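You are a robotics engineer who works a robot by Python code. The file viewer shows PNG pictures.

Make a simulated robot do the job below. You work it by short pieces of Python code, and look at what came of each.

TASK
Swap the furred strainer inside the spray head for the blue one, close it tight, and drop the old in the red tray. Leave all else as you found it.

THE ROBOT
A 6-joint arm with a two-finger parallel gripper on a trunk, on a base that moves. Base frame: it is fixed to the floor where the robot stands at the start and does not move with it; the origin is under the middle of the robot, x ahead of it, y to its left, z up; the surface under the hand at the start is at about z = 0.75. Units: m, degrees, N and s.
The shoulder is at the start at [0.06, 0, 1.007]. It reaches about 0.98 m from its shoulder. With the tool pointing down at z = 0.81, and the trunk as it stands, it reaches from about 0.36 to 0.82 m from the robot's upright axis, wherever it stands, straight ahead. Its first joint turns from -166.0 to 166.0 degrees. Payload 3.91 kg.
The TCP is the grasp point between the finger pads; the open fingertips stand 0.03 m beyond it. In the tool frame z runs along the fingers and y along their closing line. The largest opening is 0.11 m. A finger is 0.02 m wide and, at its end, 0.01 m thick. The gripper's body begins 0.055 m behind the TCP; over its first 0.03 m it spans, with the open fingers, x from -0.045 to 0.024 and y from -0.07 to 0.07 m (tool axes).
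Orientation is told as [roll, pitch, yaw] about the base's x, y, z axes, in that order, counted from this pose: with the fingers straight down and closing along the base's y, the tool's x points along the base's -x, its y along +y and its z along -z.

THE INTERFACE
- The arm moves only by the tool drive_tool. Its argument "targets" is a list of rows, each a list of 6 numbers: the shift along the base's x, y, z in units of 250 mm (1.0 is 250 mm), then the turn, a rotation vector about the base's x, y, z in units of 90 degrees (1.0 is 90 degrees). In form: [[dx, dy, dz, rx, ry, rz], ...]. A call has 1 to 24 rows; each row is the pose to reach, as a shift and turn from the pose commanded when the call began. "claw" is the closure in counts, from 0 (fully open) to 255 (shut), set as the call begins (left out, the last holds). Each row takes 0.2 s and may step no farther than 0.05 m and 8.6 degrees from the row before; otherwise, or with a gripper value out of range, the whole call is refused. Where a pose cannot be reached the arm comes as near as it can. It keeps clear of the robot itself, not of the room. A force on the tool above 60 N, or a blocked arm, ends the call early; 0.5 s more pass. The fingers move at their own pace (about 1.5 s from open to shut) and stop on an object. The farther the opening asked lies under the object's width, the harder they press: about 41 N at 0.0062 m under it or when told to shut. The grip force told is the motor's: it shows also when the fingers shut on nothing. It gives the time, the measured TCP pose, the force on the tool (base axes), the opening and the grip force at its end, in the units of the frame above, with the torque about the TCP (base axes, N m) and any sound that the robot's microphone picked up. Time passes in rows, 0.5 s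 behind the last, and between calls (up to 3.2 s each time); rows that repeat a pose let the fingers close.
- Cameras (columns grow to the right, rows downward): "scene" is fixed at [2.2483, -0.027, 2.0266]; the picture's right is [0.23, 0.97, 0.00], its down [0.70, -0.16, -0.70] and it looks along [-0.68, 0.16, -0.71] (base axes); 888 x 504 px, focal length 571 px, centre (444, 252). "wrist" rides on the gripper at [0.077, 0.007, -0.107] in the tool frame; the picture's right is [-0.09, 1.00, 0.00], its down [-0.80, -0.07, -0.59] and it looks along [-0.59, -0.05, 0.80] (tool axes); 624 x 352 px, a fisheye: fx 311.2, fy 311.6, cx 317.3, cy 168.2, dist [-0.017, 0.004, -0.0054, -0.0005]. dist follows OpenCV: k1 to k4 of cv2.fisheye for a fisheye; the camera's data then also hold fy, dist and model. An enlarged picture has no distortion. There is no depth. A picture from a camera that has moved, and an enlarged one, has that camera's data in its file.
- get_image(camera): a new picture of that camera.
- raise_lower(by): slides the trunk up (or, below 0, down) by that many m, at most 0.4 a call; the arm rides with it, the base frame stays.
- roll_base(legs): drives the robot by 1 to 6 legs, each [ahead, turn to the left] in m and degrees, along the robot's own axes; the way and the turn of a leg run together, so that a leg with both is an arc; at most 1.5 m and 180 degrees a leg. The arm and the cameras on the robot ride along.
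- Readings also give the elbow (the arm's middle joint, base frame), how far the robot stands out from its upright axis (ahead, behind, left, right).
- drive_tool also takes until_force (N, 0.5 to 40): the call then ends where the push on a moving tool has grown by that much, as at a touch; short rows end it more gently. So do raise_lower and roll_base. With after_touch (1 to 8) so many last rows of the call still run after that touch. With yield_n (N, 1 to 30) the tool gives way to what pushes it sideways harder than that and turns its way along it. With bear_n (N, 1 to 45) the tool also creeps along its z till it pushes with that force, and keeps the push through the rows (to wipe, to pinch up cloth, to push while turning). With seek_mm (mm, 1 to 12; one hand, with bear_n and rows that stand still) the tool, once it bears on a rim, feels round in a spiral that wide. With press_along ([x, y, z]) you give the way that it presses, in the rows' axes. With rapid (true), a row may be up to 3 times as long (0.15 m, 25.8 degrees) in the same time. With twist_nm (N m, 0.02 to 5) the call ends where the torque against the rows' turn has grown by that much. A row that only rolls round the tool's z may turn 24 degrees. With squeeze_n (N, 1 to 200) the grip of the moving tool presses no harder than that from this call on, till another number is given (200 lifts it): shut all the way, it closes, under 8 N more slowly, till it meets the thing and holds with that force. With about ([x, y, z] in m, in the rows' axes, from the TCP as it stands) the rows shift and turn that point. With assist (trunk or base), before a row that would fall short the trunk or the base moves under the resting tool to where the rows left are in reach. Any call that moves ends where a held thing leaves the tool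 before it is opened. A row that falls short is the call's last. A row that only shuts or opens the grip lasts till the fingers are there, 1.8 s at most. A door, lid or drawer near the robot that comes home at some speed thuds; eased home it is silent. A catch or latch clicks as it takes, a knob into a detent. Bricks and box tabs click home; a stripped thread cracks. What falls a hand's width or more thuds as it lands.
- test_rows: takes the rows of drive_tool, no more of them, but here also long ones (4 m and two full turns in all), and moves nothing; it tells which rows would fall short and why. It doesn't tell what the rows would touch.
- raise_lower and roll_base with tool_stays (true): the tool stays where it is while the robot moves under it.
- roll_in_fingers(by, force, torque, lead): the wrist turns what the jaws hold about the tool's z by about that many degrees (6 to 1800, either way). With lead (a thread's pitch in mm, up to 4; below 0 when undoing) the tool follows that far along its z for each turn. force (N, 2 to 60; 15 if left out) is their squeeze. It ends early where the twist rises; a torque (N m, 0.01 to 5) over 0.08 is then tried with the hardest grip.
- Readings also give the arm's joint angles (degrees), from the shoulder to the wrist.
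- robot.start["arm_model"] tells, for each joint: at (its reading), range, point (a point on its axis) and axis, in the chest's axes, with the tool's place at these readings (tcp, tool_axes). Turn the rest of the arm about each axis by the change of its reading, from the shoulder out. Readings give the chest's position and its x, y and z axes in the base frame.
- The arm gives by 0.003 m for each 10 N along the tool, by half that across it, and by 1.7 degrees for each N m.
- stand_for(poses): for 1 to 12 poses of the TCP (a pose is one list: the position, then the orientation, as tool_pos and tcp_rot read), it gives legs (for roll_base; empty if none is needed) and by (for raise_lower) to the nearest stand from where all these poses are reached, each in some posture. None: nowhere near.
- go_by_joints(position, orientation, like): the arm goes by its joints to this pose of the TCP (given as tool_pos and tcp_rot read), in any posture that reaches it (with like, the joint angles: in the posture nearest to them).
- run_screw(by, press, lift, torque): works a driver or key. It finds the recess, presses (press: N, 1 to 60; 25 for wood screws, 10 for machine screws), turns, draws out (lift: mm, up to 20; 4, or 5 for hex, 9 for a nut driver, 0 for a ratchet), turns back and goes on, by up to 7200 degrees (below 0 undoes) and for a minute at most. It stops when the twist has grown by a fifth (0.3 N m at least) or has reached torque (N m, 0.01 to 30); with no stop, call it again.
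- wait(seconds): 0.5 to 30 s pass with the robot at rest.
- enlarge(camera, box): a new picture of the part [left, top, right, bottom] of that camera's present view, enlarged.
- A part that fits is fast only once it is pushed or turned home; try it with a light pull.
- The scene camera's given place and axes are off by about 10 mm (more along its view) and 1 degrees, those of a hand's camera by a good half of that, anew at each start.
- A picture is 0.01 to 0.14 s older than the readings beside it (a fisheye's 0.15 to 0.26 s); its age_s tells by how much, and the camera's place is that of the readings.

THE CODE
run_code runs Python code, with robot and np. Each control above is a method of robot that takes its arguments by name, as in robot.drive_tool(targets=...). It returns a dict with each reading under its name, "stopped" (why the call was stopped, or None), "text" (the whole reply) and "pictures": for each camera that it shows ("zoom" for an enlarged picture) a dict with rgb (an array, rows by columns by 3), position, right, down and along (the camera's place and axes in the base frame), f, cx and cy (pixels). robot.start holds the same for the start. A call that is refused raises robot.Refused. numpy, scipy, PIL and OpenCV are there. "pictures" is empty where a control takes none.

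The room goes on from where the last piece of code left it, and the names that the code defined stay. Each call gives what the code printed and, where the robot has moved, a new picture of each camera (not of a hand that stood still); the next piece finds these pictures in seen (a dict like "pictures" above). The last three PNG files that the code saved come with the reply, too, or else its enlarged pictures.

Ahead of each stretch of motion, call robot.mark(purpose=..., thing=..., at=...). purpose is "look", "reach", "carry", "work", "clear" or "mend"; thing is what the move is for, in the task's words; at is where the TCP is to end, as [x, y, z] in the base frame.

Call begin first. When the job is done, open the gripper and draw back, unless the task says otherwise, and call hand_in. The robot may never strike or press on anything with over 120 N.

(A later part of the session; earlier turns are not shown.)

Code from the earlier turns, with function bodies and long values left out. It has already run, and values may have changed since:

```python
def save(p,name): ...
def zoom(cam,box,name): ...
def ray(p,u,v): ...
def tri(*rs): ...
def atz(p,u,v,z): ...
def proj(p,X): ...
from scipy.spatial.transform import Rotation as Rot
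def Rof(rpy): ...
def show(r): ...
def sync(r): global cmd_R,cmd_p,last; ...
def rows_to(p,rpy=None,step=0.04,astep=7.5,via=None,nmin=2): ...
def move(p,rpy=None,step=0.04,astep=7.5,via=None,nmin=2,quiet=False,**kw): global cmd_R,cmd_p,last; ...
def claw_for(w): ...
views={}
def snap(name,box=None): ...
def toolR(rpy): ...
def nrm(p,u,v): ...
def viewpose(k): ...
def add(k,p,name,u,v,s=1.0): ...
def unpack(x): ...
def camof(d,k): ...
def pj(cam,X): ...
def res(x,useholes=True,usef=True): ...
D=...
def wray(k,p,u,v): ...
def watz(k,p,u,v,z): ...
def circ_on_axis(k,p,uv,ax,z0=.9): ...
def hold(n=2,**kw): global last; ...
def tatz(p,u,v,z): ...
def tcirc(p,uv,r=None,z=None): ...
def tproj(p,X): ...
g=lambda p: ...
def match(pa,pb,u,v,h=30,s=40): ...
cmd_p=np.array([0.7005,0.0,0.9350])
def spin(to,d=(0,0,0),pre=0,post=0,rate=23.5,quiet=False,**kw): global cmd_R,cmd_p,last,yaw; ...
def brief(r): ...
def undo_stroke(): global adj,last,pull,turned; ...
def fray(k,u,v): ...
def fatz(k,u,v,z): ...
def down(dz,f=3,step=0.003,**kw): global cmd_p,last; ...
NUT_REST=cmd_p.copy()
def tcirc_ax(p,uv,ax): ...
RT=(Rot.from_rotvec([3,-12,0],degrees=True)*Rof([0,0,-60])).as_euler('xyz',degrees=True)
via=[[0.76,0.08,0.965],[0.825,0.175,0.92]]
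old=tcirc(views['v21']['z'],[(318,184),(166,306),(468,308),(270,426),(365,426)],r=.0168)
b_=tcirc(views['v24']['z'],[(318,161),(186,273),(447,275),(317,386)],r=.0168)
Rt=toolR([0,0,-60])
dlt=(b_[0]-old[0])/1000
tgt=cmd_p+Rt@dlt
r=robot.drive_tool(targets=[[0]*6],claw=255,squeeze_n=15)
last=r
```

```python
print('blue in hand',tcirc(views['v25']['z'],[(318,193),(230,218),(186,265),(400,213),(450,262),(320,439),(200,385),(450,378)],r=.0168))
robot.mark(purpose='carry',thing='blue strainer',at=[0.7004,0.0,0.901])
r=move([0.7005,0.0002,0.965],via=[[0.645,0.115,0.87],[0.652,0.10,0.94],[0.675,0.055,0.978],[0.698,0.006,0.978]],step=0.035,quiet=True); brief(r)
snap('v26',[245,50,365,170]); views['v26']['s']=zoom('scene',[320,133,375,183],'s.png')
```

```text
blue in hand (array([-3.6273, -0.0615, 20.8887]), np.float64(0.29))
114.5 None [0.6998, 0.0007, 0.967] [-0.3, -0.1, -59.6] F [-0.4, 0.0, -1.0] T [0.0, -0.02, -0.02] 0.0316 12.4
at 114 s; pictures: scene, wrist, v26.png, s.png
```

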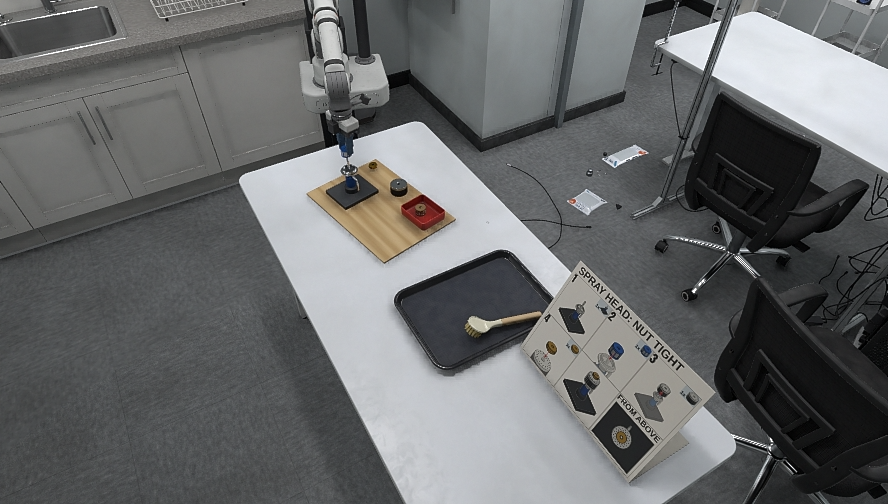

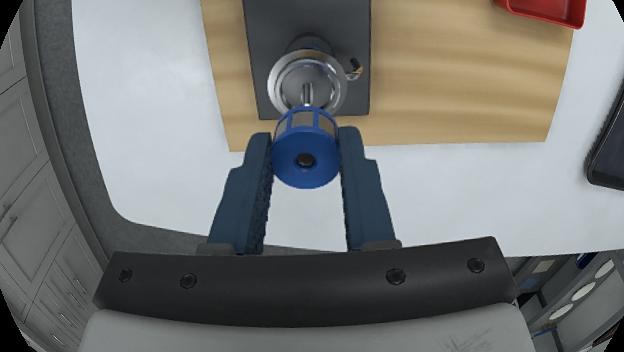

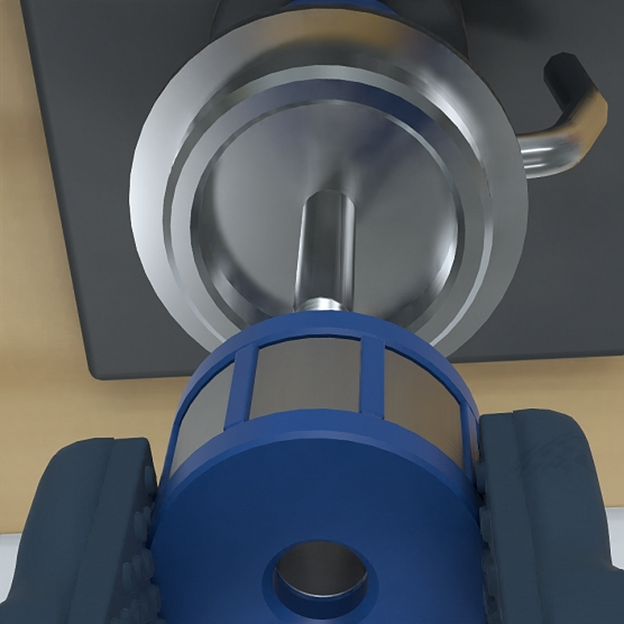

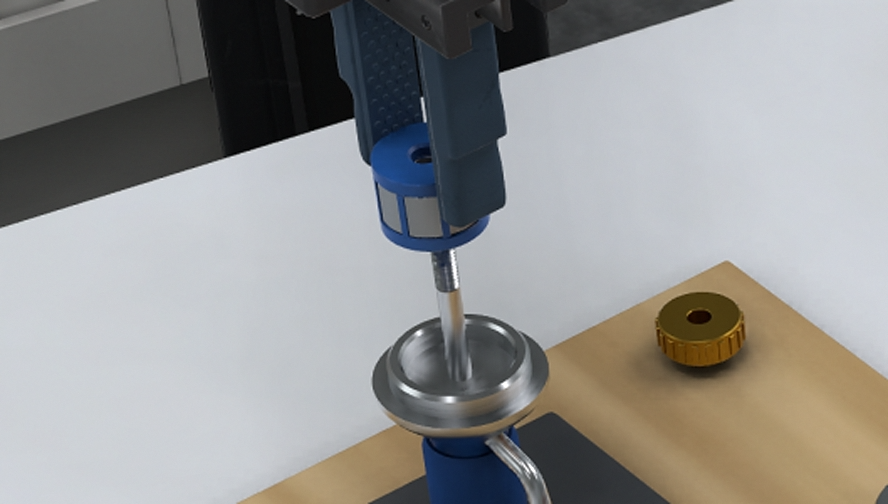

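```python
def slide(d_xy,dz,f=4,step=0.004,nlat=1,**kw):
    global last,cmd_p
    n=int(np.ceil(abs(dz)/step))
    rows=[[float(d_xy[0]*min(1,k/nlat)/.25),float(d_xy[1]*min(1,k/nlat)/.25),-dz*k/n/0.25,0,0,0] for k in range(1,n+1)]
    r=robot.drive_tool(targets=rows,until_force=f,**kw); last=r
    cmd_p[:2]+=d_xy
    if r['stopped']: cmd_p[2]=r['tool_pos'][2]
    else: cmd_p[2]-=dz
    brief(r); return r
r=slide(np.array([-0.0007,0.0014]),0.069,f=4,step=0.0035)
snap('v27',[235,90,375,230]); views['v27']['s']=zoom('scene',[320,138,375,188],'s.png')
```

```text
119.1 stopped in row 20: the force on the tool changed by as much as was asked; the commanded pose now lies on the row's line, as far along as the tool got [0.6994, 0.0028, 0.904] [-0.3, -0.1, -59.6] F [0.1, 0.5, 0.9] T [-0.02, 0.03, 0.02] 0.0316 12.6 stopped in row 20: the force on the tool changed by as much as was asked; the commanded pose now lies on the row's line, as far along as the tool got
at 119 s; pictures: scene, wrist, v27.png, s.png
```

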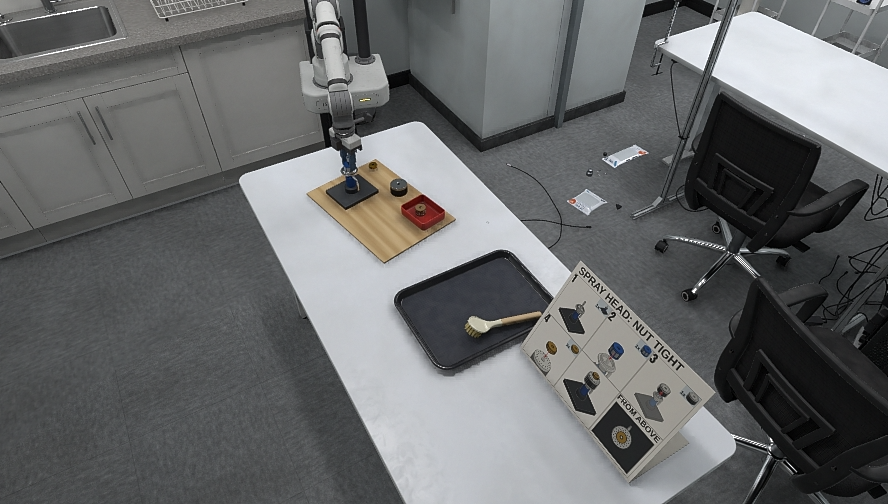

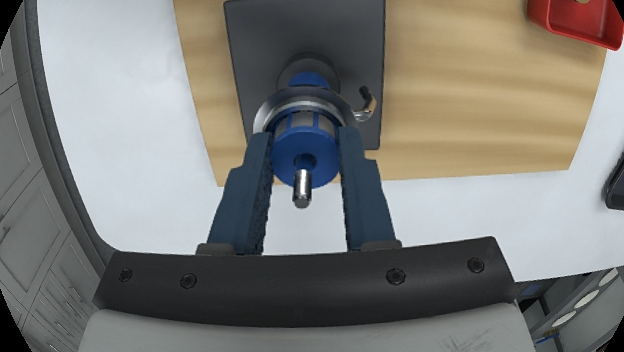

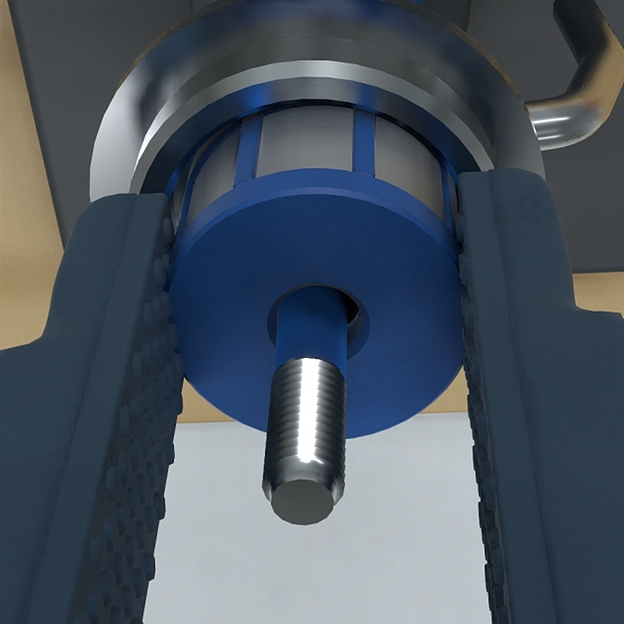

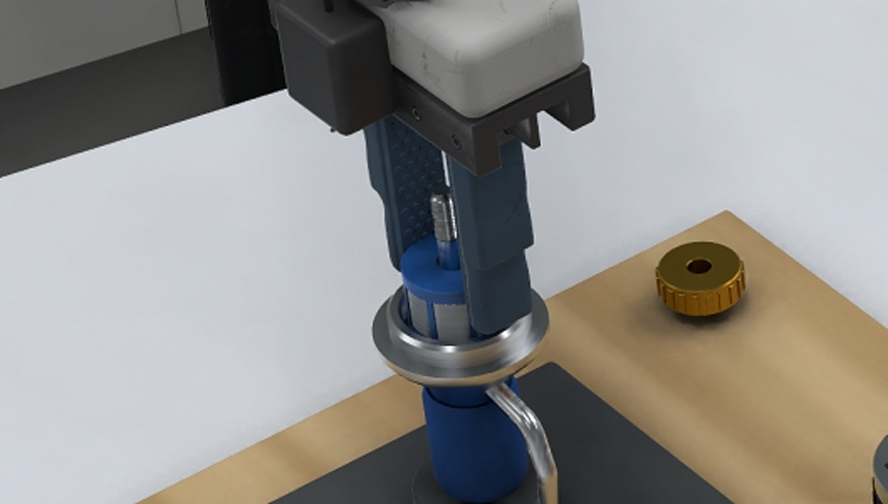

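```python
cmd_p[2]-=0.0008
robot.mark(purpose='clear',thing='blue strainer',at=[0.7,0.002,0.96])
r=robot.drive_tool(targets=[[0]*6],claw=claw_for(0.074)); last=r; brief(r)
robot.mark(purpose='reach',thing='cover of the spray head',at=[0.725,0.16,0.7955])
r=move([0.725,0.16,0.7955],via=[[0.7,0.002,0.958],[0.705,0.04,0.965],[0.72,0.135,0.92],[0.725,0.16,0.86]],step=0.035,quiet=True); brief(r)
snap('v28',[215,100,395,280]); views['v28']['s']=zoom('scene',[322,148,377,193],'s.png')
print(match(views['v18']['z'],views['v28']['z'],318,283,h=60), match(views['v18']['z'],views['v19']['z'],318,283,h=60))
```

```text
120.1 None [0.6998, 0.0028, 0.9035] [-0.3, -0.1, -59.6] F [-0.3, -0.3, -0.3] T [0.02, -0.01, 0.01] 0.0741 0.0 mean force: [-0.18, 0.06, 0.16]
123.1 None [0.7245, 0.1619, 0.7965] [-0.2, 0.0, -59.7] F [0.3, 0.8, -0.7] T [-0.01, -0.01, 0.0] 0.0741 0.0 
(-4, -5, 0.98) (-1, 0, 1.0)
at 123 s; pictures: scene, wrist, v28.png, s.png
```

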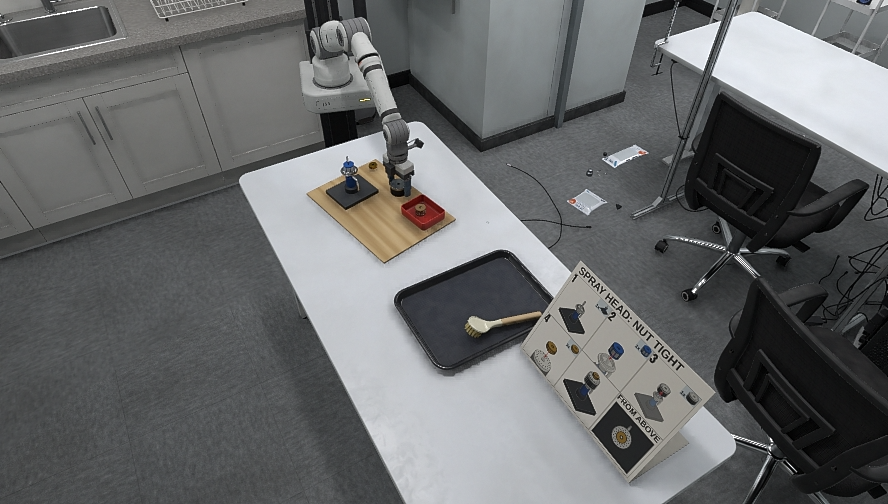

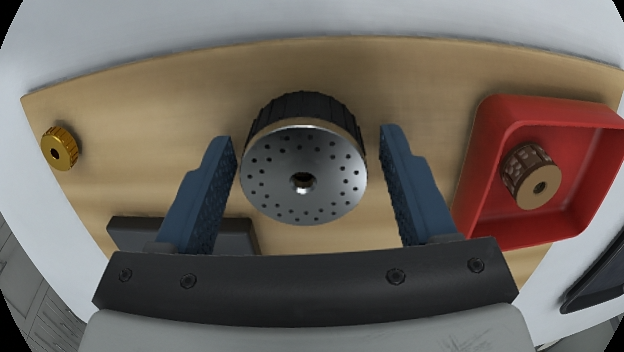

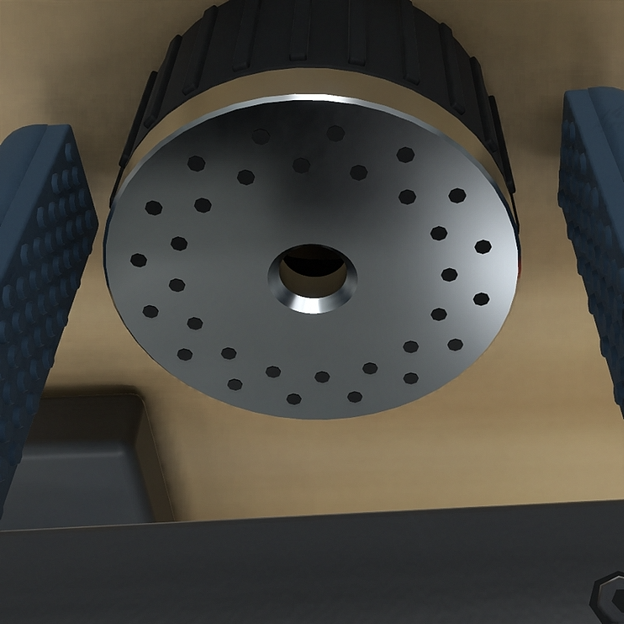

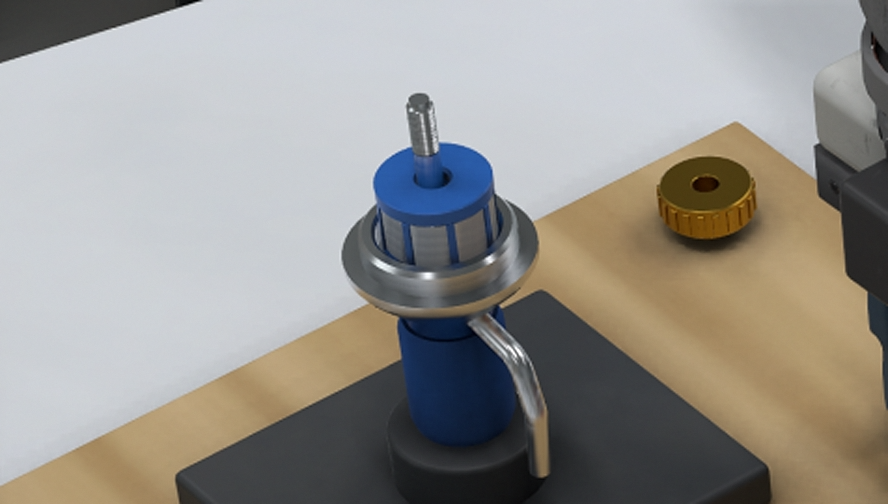

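```python
r=robot.drive_tool(targets=[[0]*6],claw=255,squeeze_n=15); last=r; brief(r)
snap('v29'); views['v29']['z']=robot.enlarge(camera='wrist',box=[215,100,395,280])['pictures']['zoom']
print([match(views['v18']['z'],views['v29']['z'],u,v,h=25,s=12) for u,v in [(318,283),(140,263),(490,250),(297,405),(364,174)]])
robot.mark(purpose='carry',thing='cover of the spray head',at=[0.7,0.0,0.897])
r=move([0.7000,-0.0004,0.958],via=[[0.725,0.16,0.86],[0.722,0.135,0.935],[0.712,0.07,0.973],[0.701,0.005,0.973]],step=0.035,quiet=True); brief(r)
snap('v30',[215,40,395,220]); views['v30']['s']=zoom('scene',[320,133,375,183],'s.png')
```

```text
124.9 None [0.7244, 0.1621, 0.7964] [-0.2, 0.0, -59.7] F [-1.7, -0.4, 0.5] T [0.0, -0.01, 0.02] 0.0579 12.4 mean force: [-0.16, -0.02, 0.08]
[(0, 10, 0.99), (1, 11, 0.98), (0, 12, 0.96), (1, 9, 0.98), (1, 12, 0.95)]
127.9 None [0.6972, 0.0002, 0.9585] [-0.2, 0.0, -59.7] F [0.1, -0.3, -0.1] T [0.03, 0.01, 0.02] 0.0579 11.4
at 128 s; pictures: scene, wrist, v30.png, s.png
```

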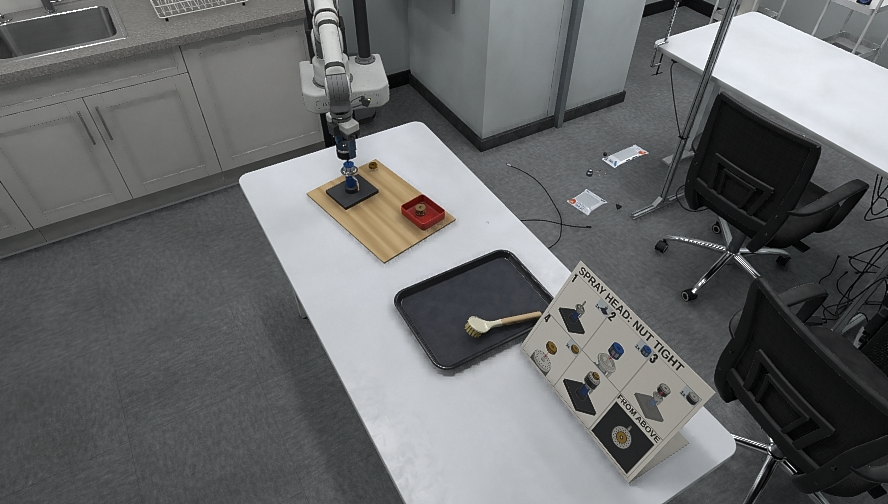

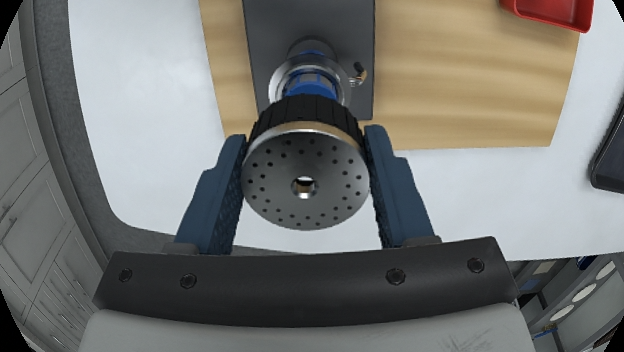

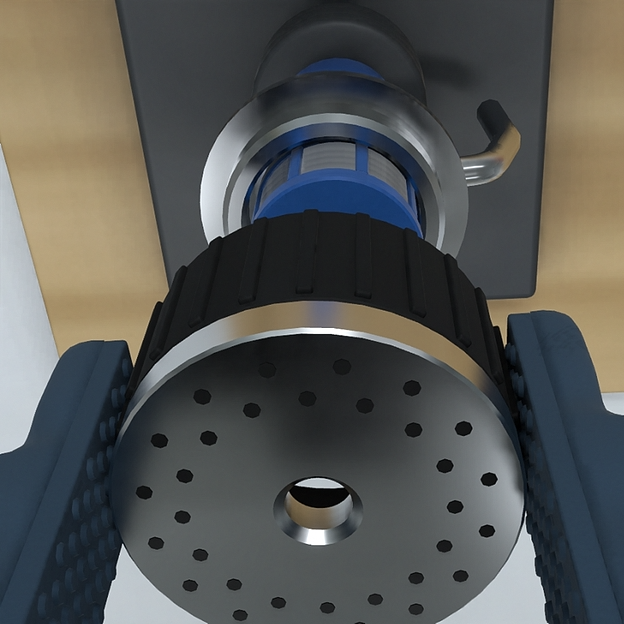

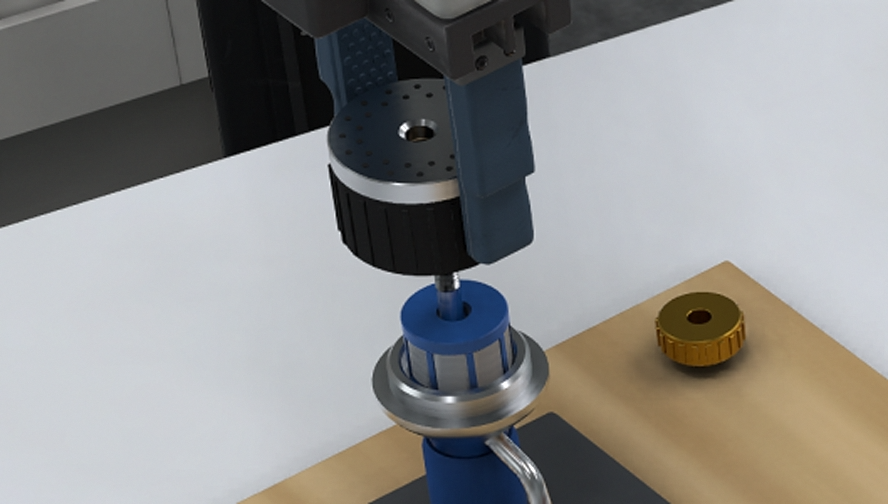

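```python
r=slide(np.array([0.0004,0.0025]),0.030,f=4,step=0.004,nlat=3)
snap('v31',[215,40,395,220]); views['v31']['s']=zoom('scene',[320,133,375,183],'s.png')
```

```text
129.9 None [0.7003, 0.0026, 0.9277] [-0.2, 0.0, -59.7] F [-0.8, 0.2, -0.5] T [-0.02, 0.03, 0.03] 0.0579 12.5
at 130 s; pictures: scene, wrist, v31.png, s.png
```

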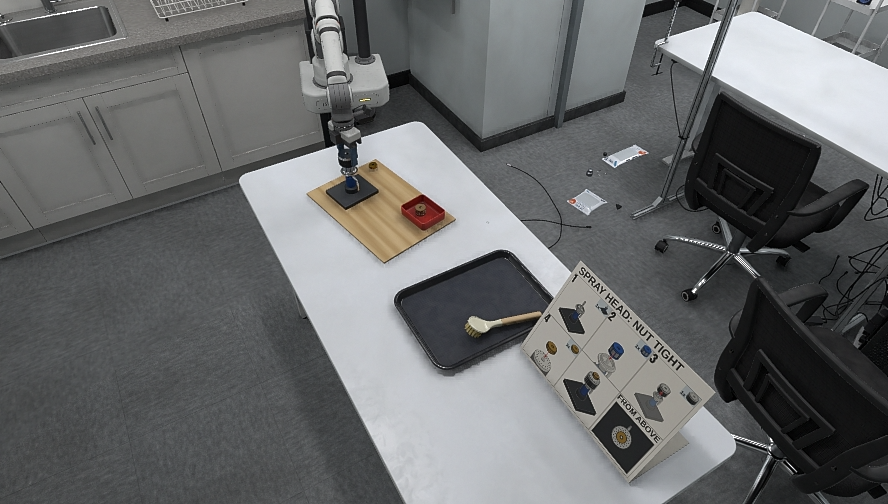

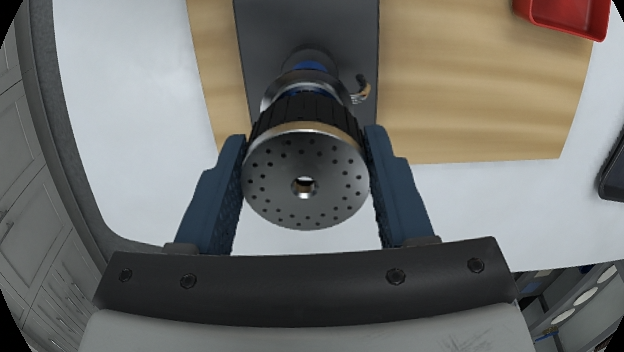

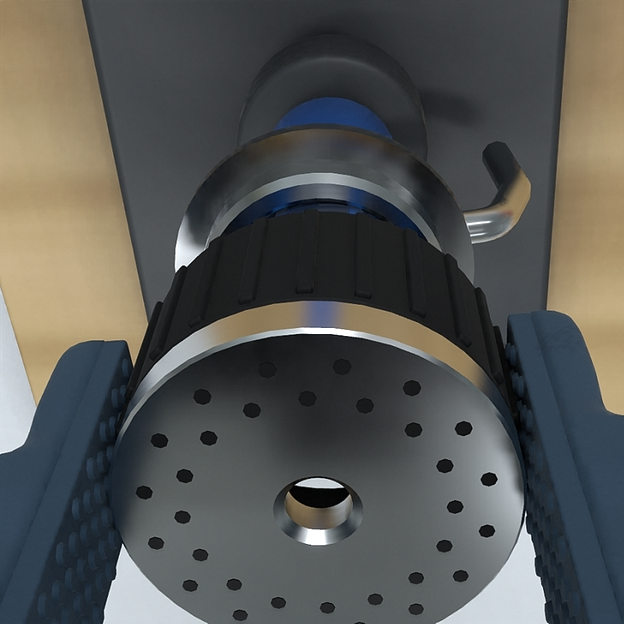

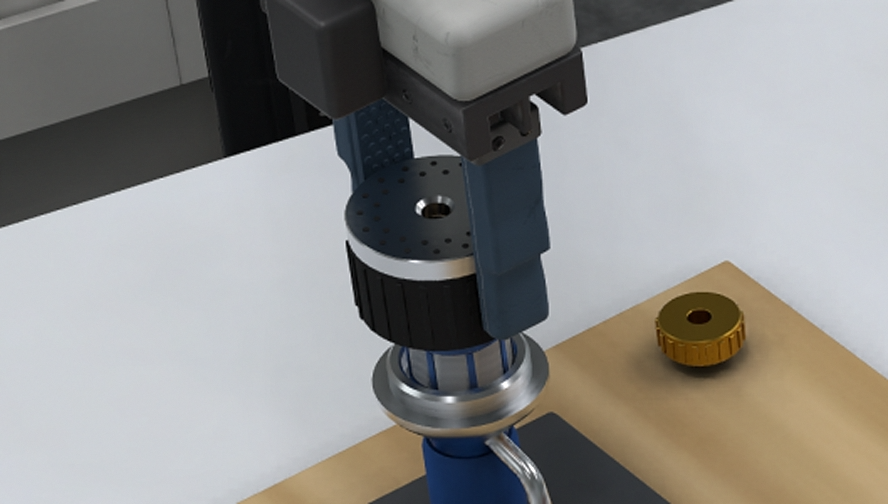

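```python
r=slide(np.array([-0.0001,0.0005]),0.037,f=6,step=0.003)
snap('v32',[215,100,395,280]); views['v32']['s']=zoom('scene',[320,135,380,190],'s.png')
```

```text
133.1 stopped in row 13: the force on the tool changed by as much as was asked; the commanded pose now lies on the row's line, as far along as the tool got [0.6997, 0.0032, 0.8957] [-0.2, 0.0, -59.7] F [-0.6, -1.1, 1.5] T [-0.01, 0.0, 0.0] 0.0579 11.9 stopped in row 13: the force on the tool changed by as much as was asked; the commanded pose now lies on the row's line, as far along as the tool got
at 133 s; pictures: scene, wrist, v32.png, s.png
```

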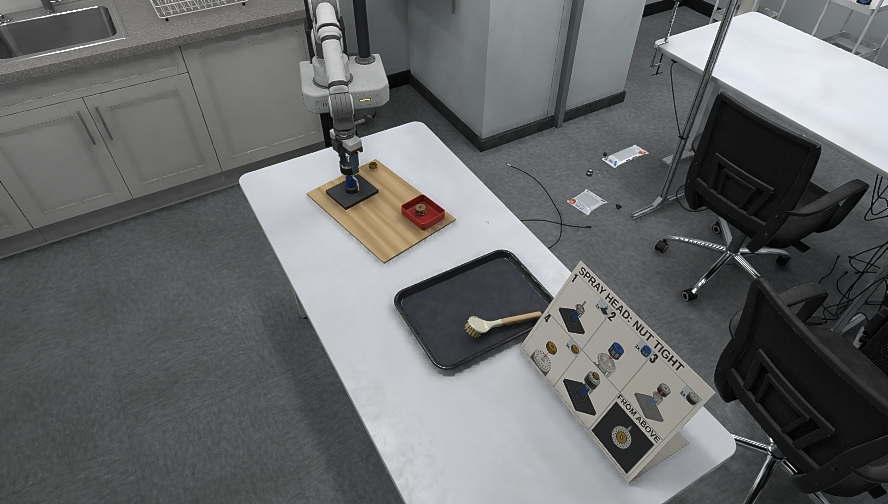

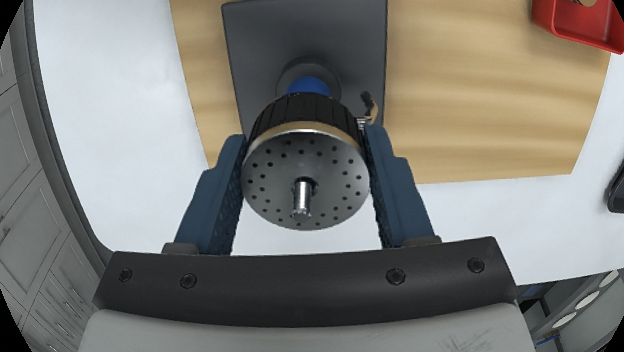

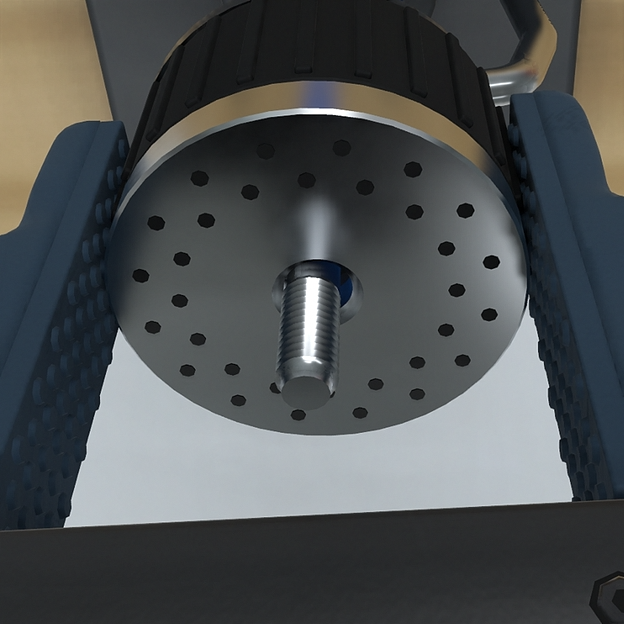

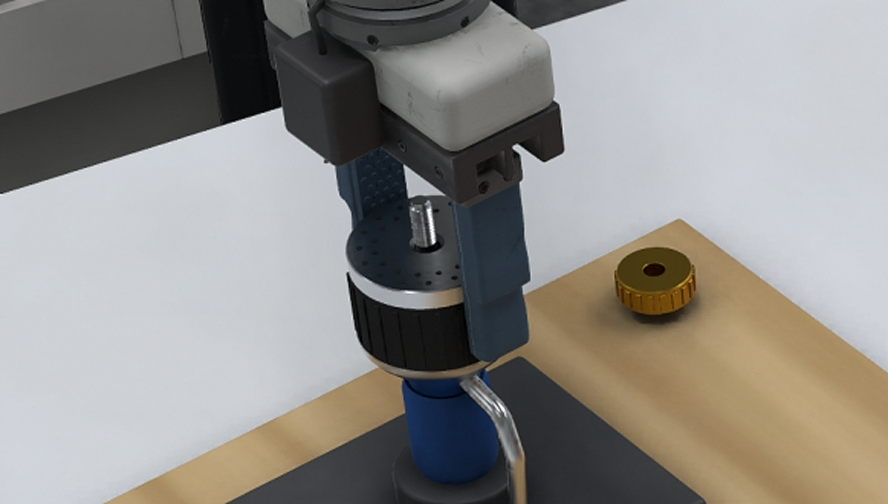

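```python
robot.mark(purpose='clear',thing='cover of the spray head',at=[0.7,0.002,0.96])
r=robot.drive_tool(targets=[[0]*6],claw=claw_for(0.072)); last=r; brief(r)
n14=tcirc(views['v14']['z'],[(308,265),(152,392),(463,394),(308,514)],r=.0144); print(n14)
tgt=NUT_REST+toolR([0,0,50])@(np.r_[n14[0][:2]-[-0.9,-0.2],0]/1000); print(tgt)
robot.mark(purpose='reach',thing='nut of the spray head',at=[float(tgt[0]),float(tgt[1]),0.793])
r=move([tgt[0],tgt[1],0.815],[0,0,50],via=[[0.7003,0.0026,0.962],[0.66,0.03,0.968],[0.595,0.072,0.93],[tgt[0],tgt[1],0.865]],step=0.035,quiet=True); brief(r)
snap('v33',[245,70,365,190])
```

```text
134.0 None [0.699, 0.0049, 0.8955] [-0.2, 0.0, -59.7] F [-0.3, -0.6, -0.5] T [0.0, -0.02, -0.01] 0.0716 0.0 mean force: [-0.42, -1.06, 0.26]
(array([-2.0838, -1.0816, 16.029 ]), np.float64(0.06))
[0.5734 0.0883 0.7906]
138.5 None [0.5722, 0.0887, 0.8135] [-0.2, 0.2, 50.0] F [-0.4, -0.7, -0.5] T [0.04, -0.02, 0.0] 0.0716 0.1
at 138 s; pictures: scene, wrist, v33.png
```

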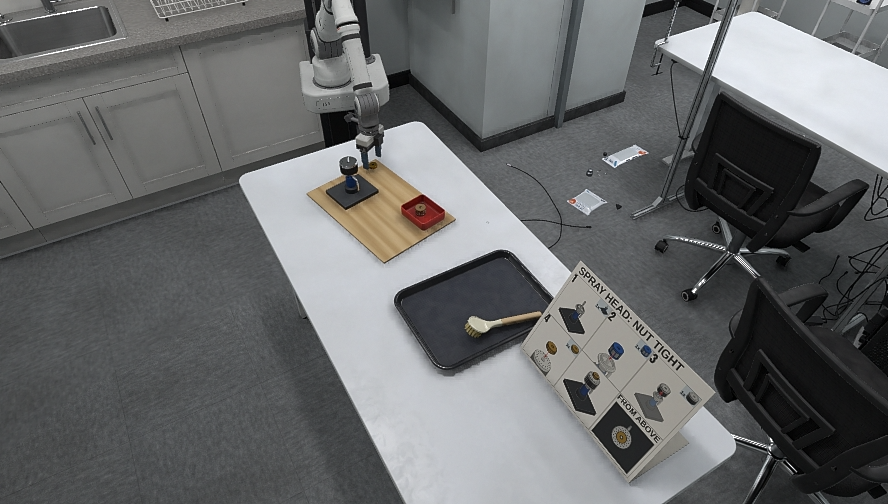

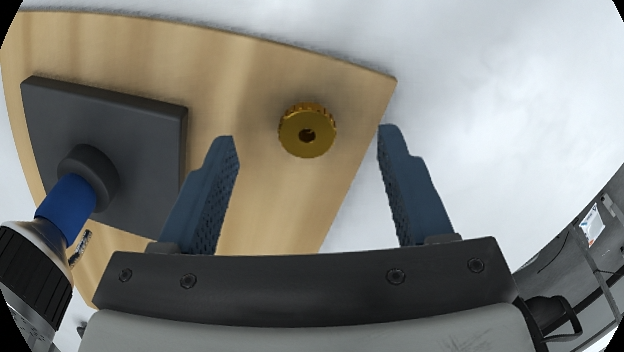

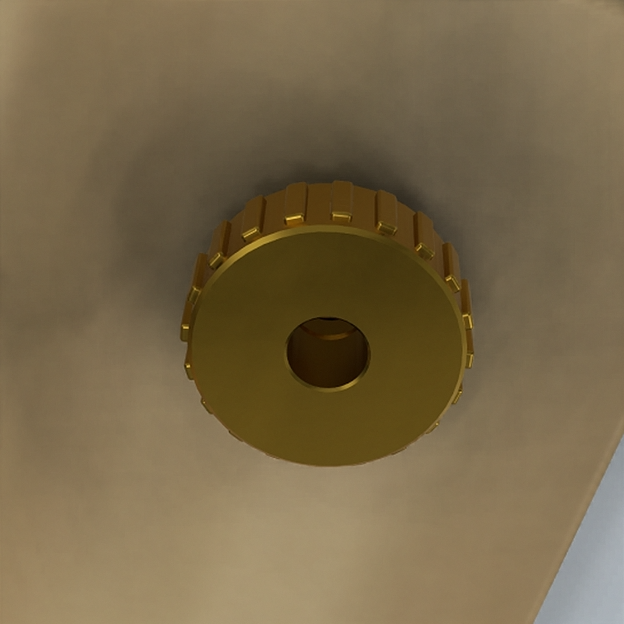

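```python
n=tcirc(views['v33']['z'],[(327,232),(192,350),(463,353),(327,465)],r=.0144); print(n)
tgt=cmd_p+toolR([0,0,50])@(np.r_[0.7*(n[0][:2]-[-0.9,-0.2]),0]/1000); tgt[2]=0.7945; print(tgt)
r=move(tgt,step=0.006,claw=claw_for(0.04),quiet=True); brief(r)
snap('v34',[245,90,365,210])
```

```text
(array([-0.7504,  0.3374, 40.4806]), np.float64(0.04))
[0.5731 0.0885 0.7945]
139.9 None [0.572, 0.0887, 0.7949] [-0.2, 0.1, 50.2] F [0.0, 0.0, -0.3] T [-0.03, 0.02, 0.01] 0.0539 0.1
at 140 s; pictures: scene, wrist, v34.png
```

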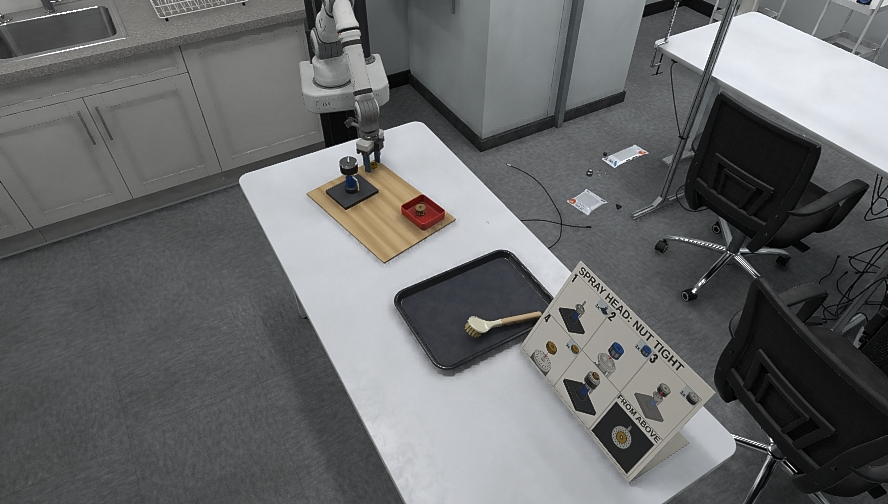

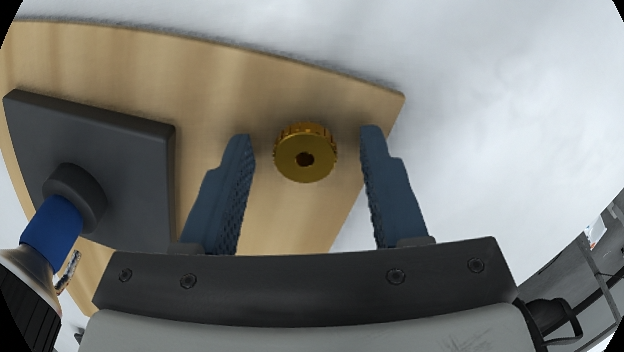

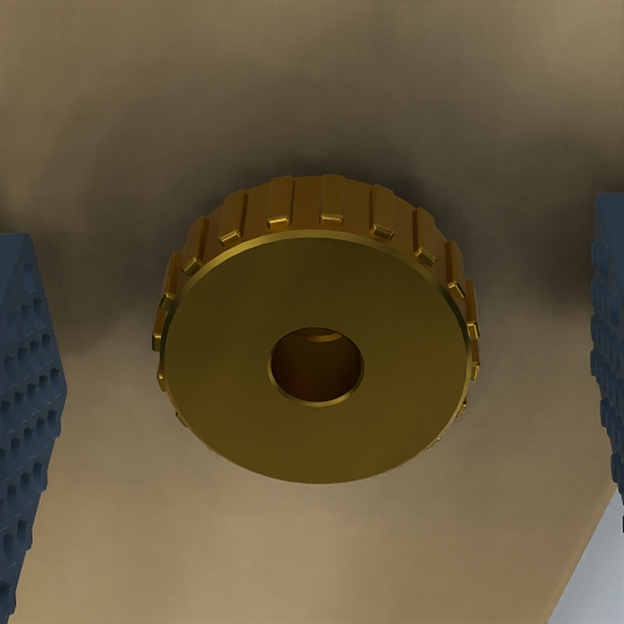

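```python
r=robot.drive_tool(targets=[[0]*6],claw=255,squeeze_n=15); last=r; brief(r)
snap('v35'); views['v35']['z']=robot.enlarge(camera='wrist',box=[245,90,365,210])['pictures']['zoom']
print(match(views['v34']['z'],views['v35']['z'],316,367,h=60,s=20))
robot.mark(purpose='carry',thing='nut of the spray head',at=[0.7008,-0.0003,0.936])
r=move([0.7008,-0.0005,0.958],[0,0,160],via=[[0.573,0.0885,0.86],[0.595,0.073,0.935],[0.65,0.035,0.972],[0.698,0.001,0.972]],step=0.035,quiet=True); brief(r); yaw=160.
snap('v36',[245,70,365,190]); views['v36']['s']=zoom('scene',[320,133,375,183],'s.png')
```

```text
142.0 None [0.5718, 0.0887, 0.7954] [-0.1, 0.2, 50.2] F [0.2, 0.1, 1.1] T [0.01, 0.05, 0.01] 0.0287 12.8 mean force: [-0.18, -0.16, 0.37]
(3, -6, 0.98)
146.5 None [0.6993, -0.0008, 0.959] [-0.4, -0.2, 160.1] F [0.1, -0.3, -0.8] T [0.02, 0.01, 0.0] 0.0287 12.2
at 147 s; pictures: scene, wrist, v36.png, s.png
```

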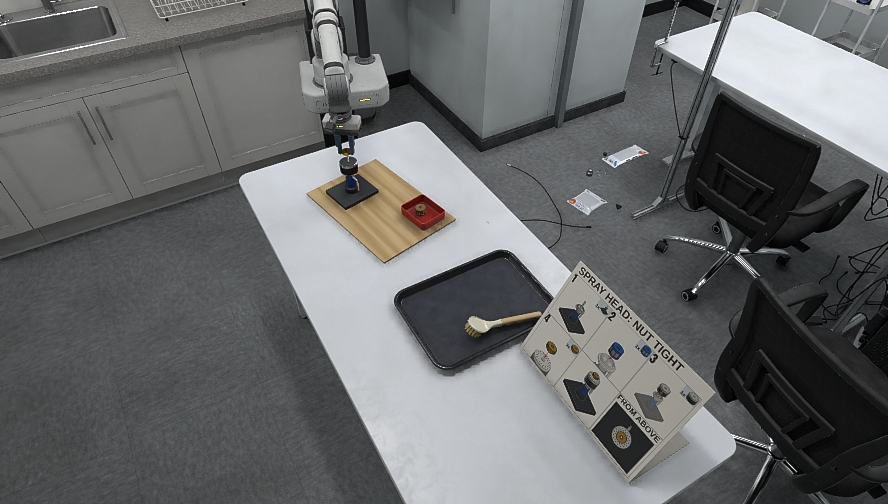

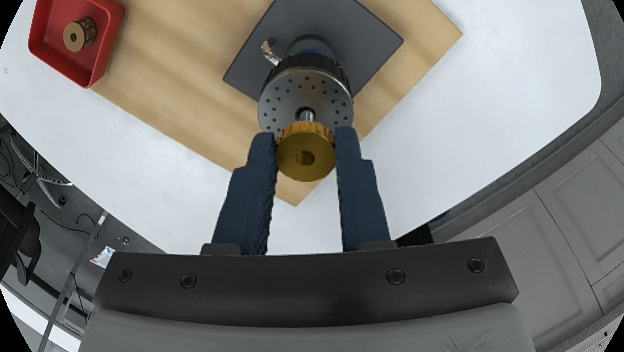

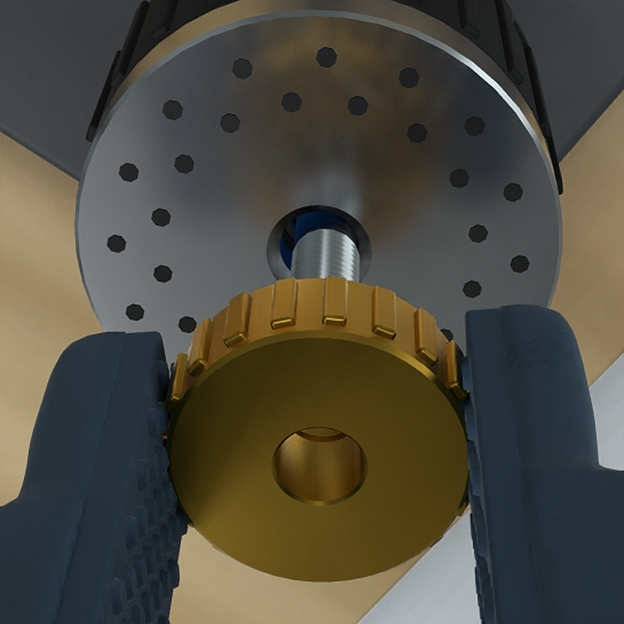

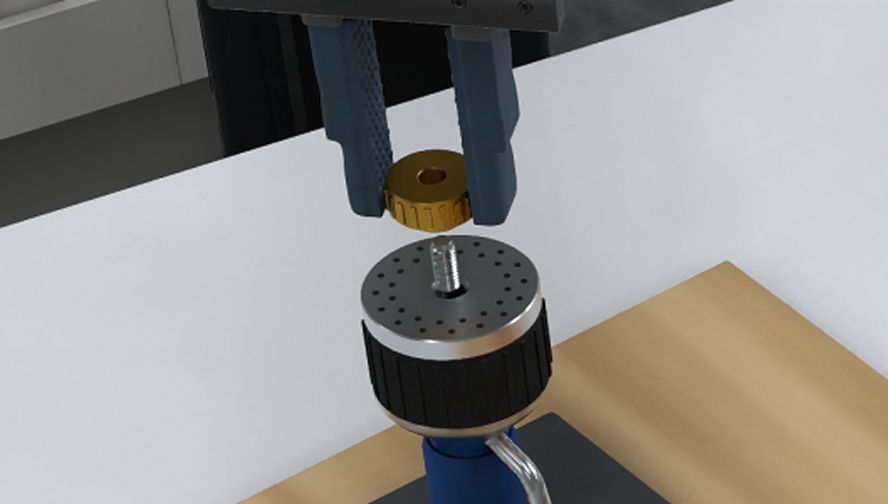

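```python
p=views['v36']['z']
c_=tcirc(p,[(135,312),(116.5,243.5),(129,172),(173,110),(242.5,68.5),(326,57),(408.5,77.5),(474,126),(513,192),(519.5,264)],r=D['r'][0]); print('cover',c_)
n=tcirc(p,[(320,337),(169,456),(469,458),(320,581)],r=.0144); print('nut',n)
print('stud at cover', tatz(p,325.5,251,c_[0][2]/1000)*1000, 'hole',tatz(p,319.5,251,c_[0][2]/1000)*1000)
```

```text
cover (array([-0.2067, -1.089 , 62.8564]), np.float64(0.05))
nut (array([-1.3531, -0.1338, 20.6924]), np.float64(0.07))
stud at cover [ 0.0952 -0.2942 62.8564] hole [ 0.151  -1.     62.8564]
at 147 s; pictures: none, as the robot has not moved
```

```python
r=slide(np.array([0.0005,0.0001]),0.029,f=4,step=0.0025)
snap('v37',[245,90,365,210]); views['v37']['s']=zoom('scene',[320,133,375,183],'s.png')
```

```text
149.2 stopped in row 11: the force on the tool changed by as much as was asked; the commanded pose now lies on the row's line, as far along as the tool got [0.7002, -0.0009, 0.9369] [-0.3, -0.2, 160.1] F [-1.2, 0.1, -1.5] T [-0.01, 0.01, 0.03] 0.0287 12.3 stopped in row 11: the force on the tool changed by as much as was asked; the commanded pose now lies on the row's line, as far along as the tool got
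at 149 s; pictures: scene, wrist, v37.png, s.png
```

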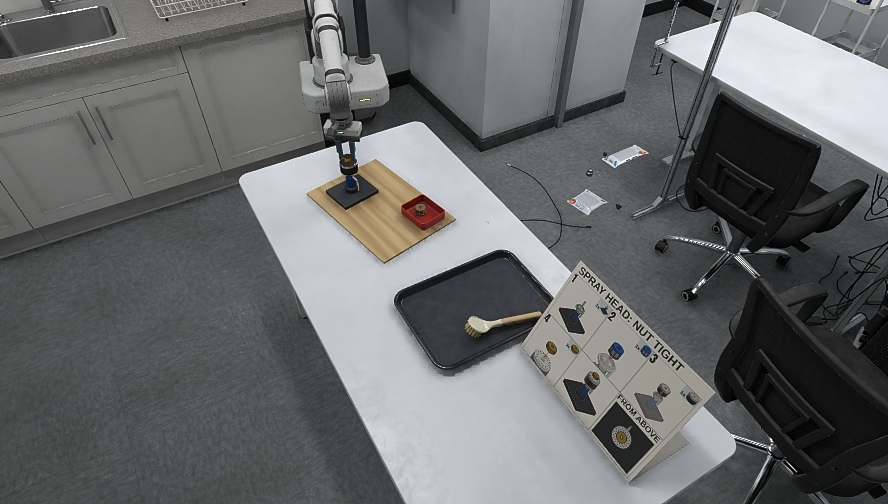

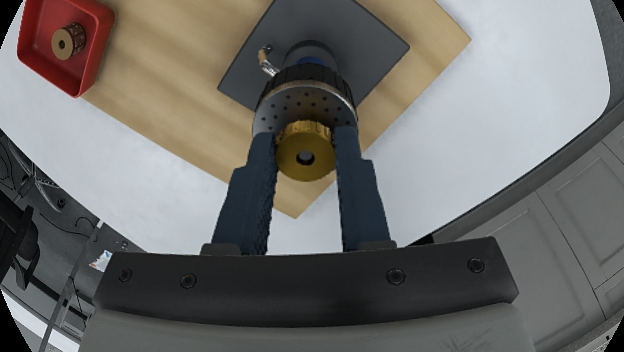

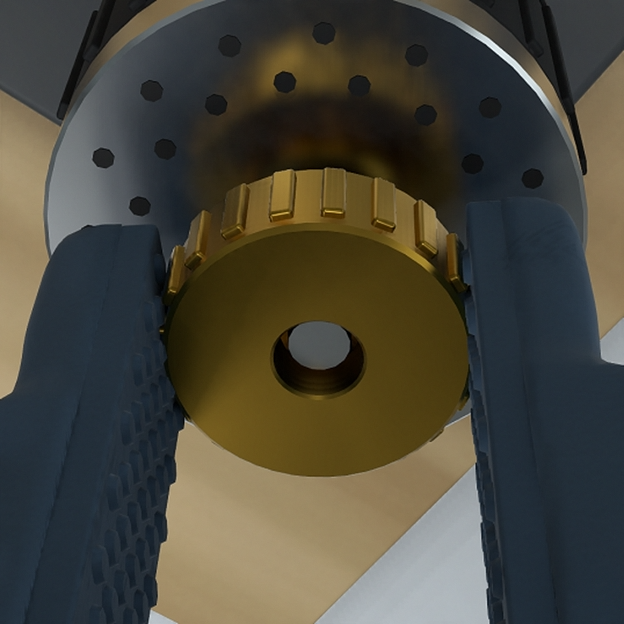

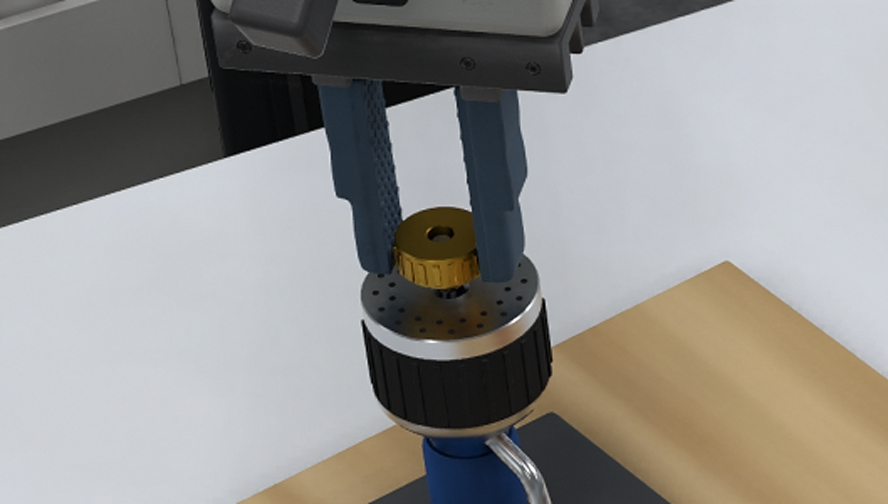

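```python
robot.mark(purpose='work',thing='nut of the spray head',at=[0.701,-0.0004,0.931])
r=spin(-160,d=(-0.0002,0,-0.00111-0.0014),twist_nm=0.25)
snap('v38',[245,90,365,210]); views['v38']['s']=zoom('scene',[320,133,375,183],'s.png')
```

```text
152.5 None [0.7, -0.0015, 0.9354] [-0.2, 0.3, -159.9] F [3.4, 2.7, 2.6] T [0.08, -0.09, 0.03] 0.0287 12.6
at 153 s; pictures: scene, wrist, v38.png, s.png
```

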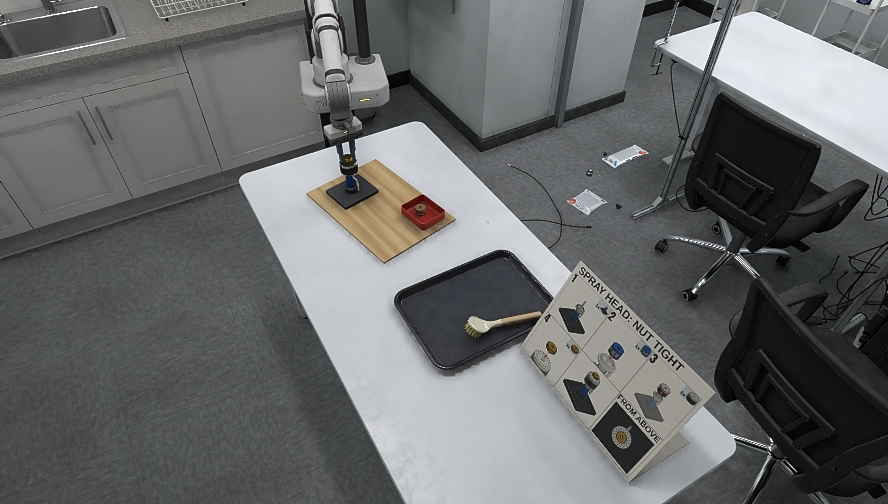

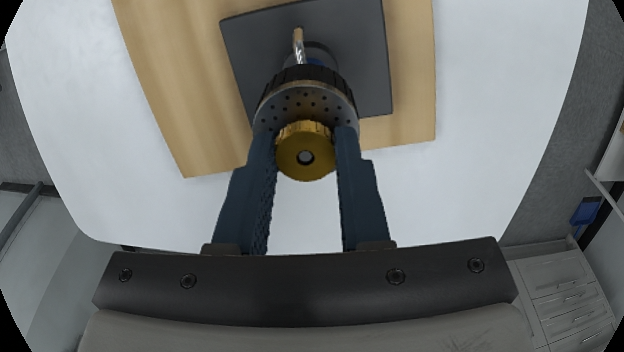

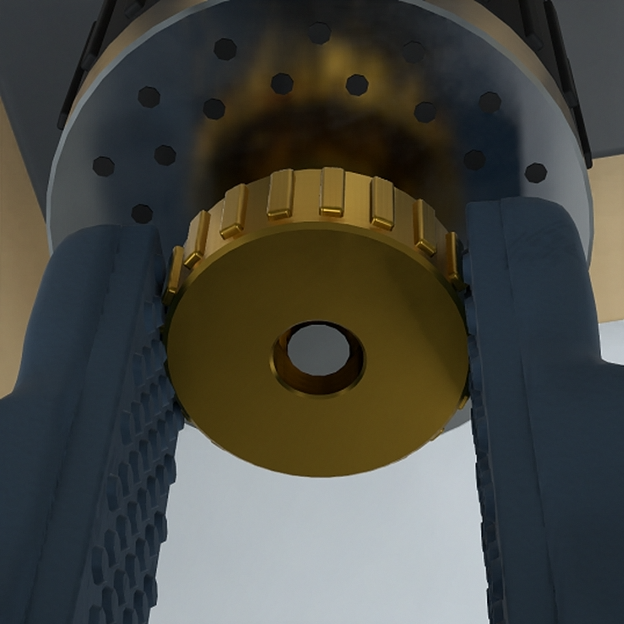

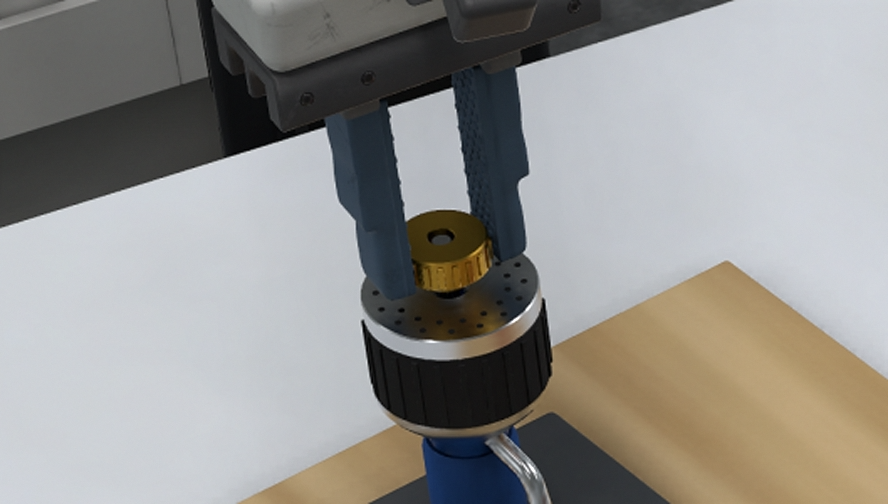

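```python
adj=np.array([0.0003,0.0003,0]); done=320
for i in range(4):
    spin(160,d=adj,pre=1,claw=claw_for(0.039),quiet=True); adj=np.zeros(3)
    r=spin(-160,d=(0,0,-0.00111),pre=1,claw=255,squeeze_n=(20 if i<2 else 40),twist_nm=0.2,rate=(23.5 if i<2 else 15))
    done+=160-yaw
    snap('t%d'%i,[245,90,365,210])
    if r['stopped']: break
print(done,yaw,cmd_p)
views['t%d'%i]['s']=zoom('scene',[325,148,375,198],'s.png')
```

```text
161.1 None [0.6991, -0.0003, 0.9338] [-0.4, 0.0, -159.9] F [-1.4, -1.5, -0.4] T [-0.02, -0.02, 0.05] 0.029 19.1 
169.3 None [0.6996, -0.0001, 0.9337] [-0.2, 0.2, -160.0] F [-0.3, -0.1, 2.0] T [-0.02, 0.0, 0.01] 0.0293 18.3 
178.8 None [0.7004, 0.0009, 0.9304] [-0.3, 0.1, -159.7] F [2.7, -0.1, -0.3] T [-0.02, -0.05, 0.03] 0.0284 41.5 
186.6 stopped in row 16: the torque grew by the amount asked; the commanded pose is now the measured one [0.7001, -0.0004, 0.9303] [0.1, -0.1, -17.1] F [-1.0, -0.1, 0.5] T [0.18, 0.05, -0.17] 0.0283 40.7 stopped in row 16: the torque grew by the amount asked; the commanded pose is now the measured one
1457.1 -17.1 [ 0.7014 -0.0001  0.9304]
at 187 s; pictures: scene, wrist, t2.png, t3.png, s.png
```

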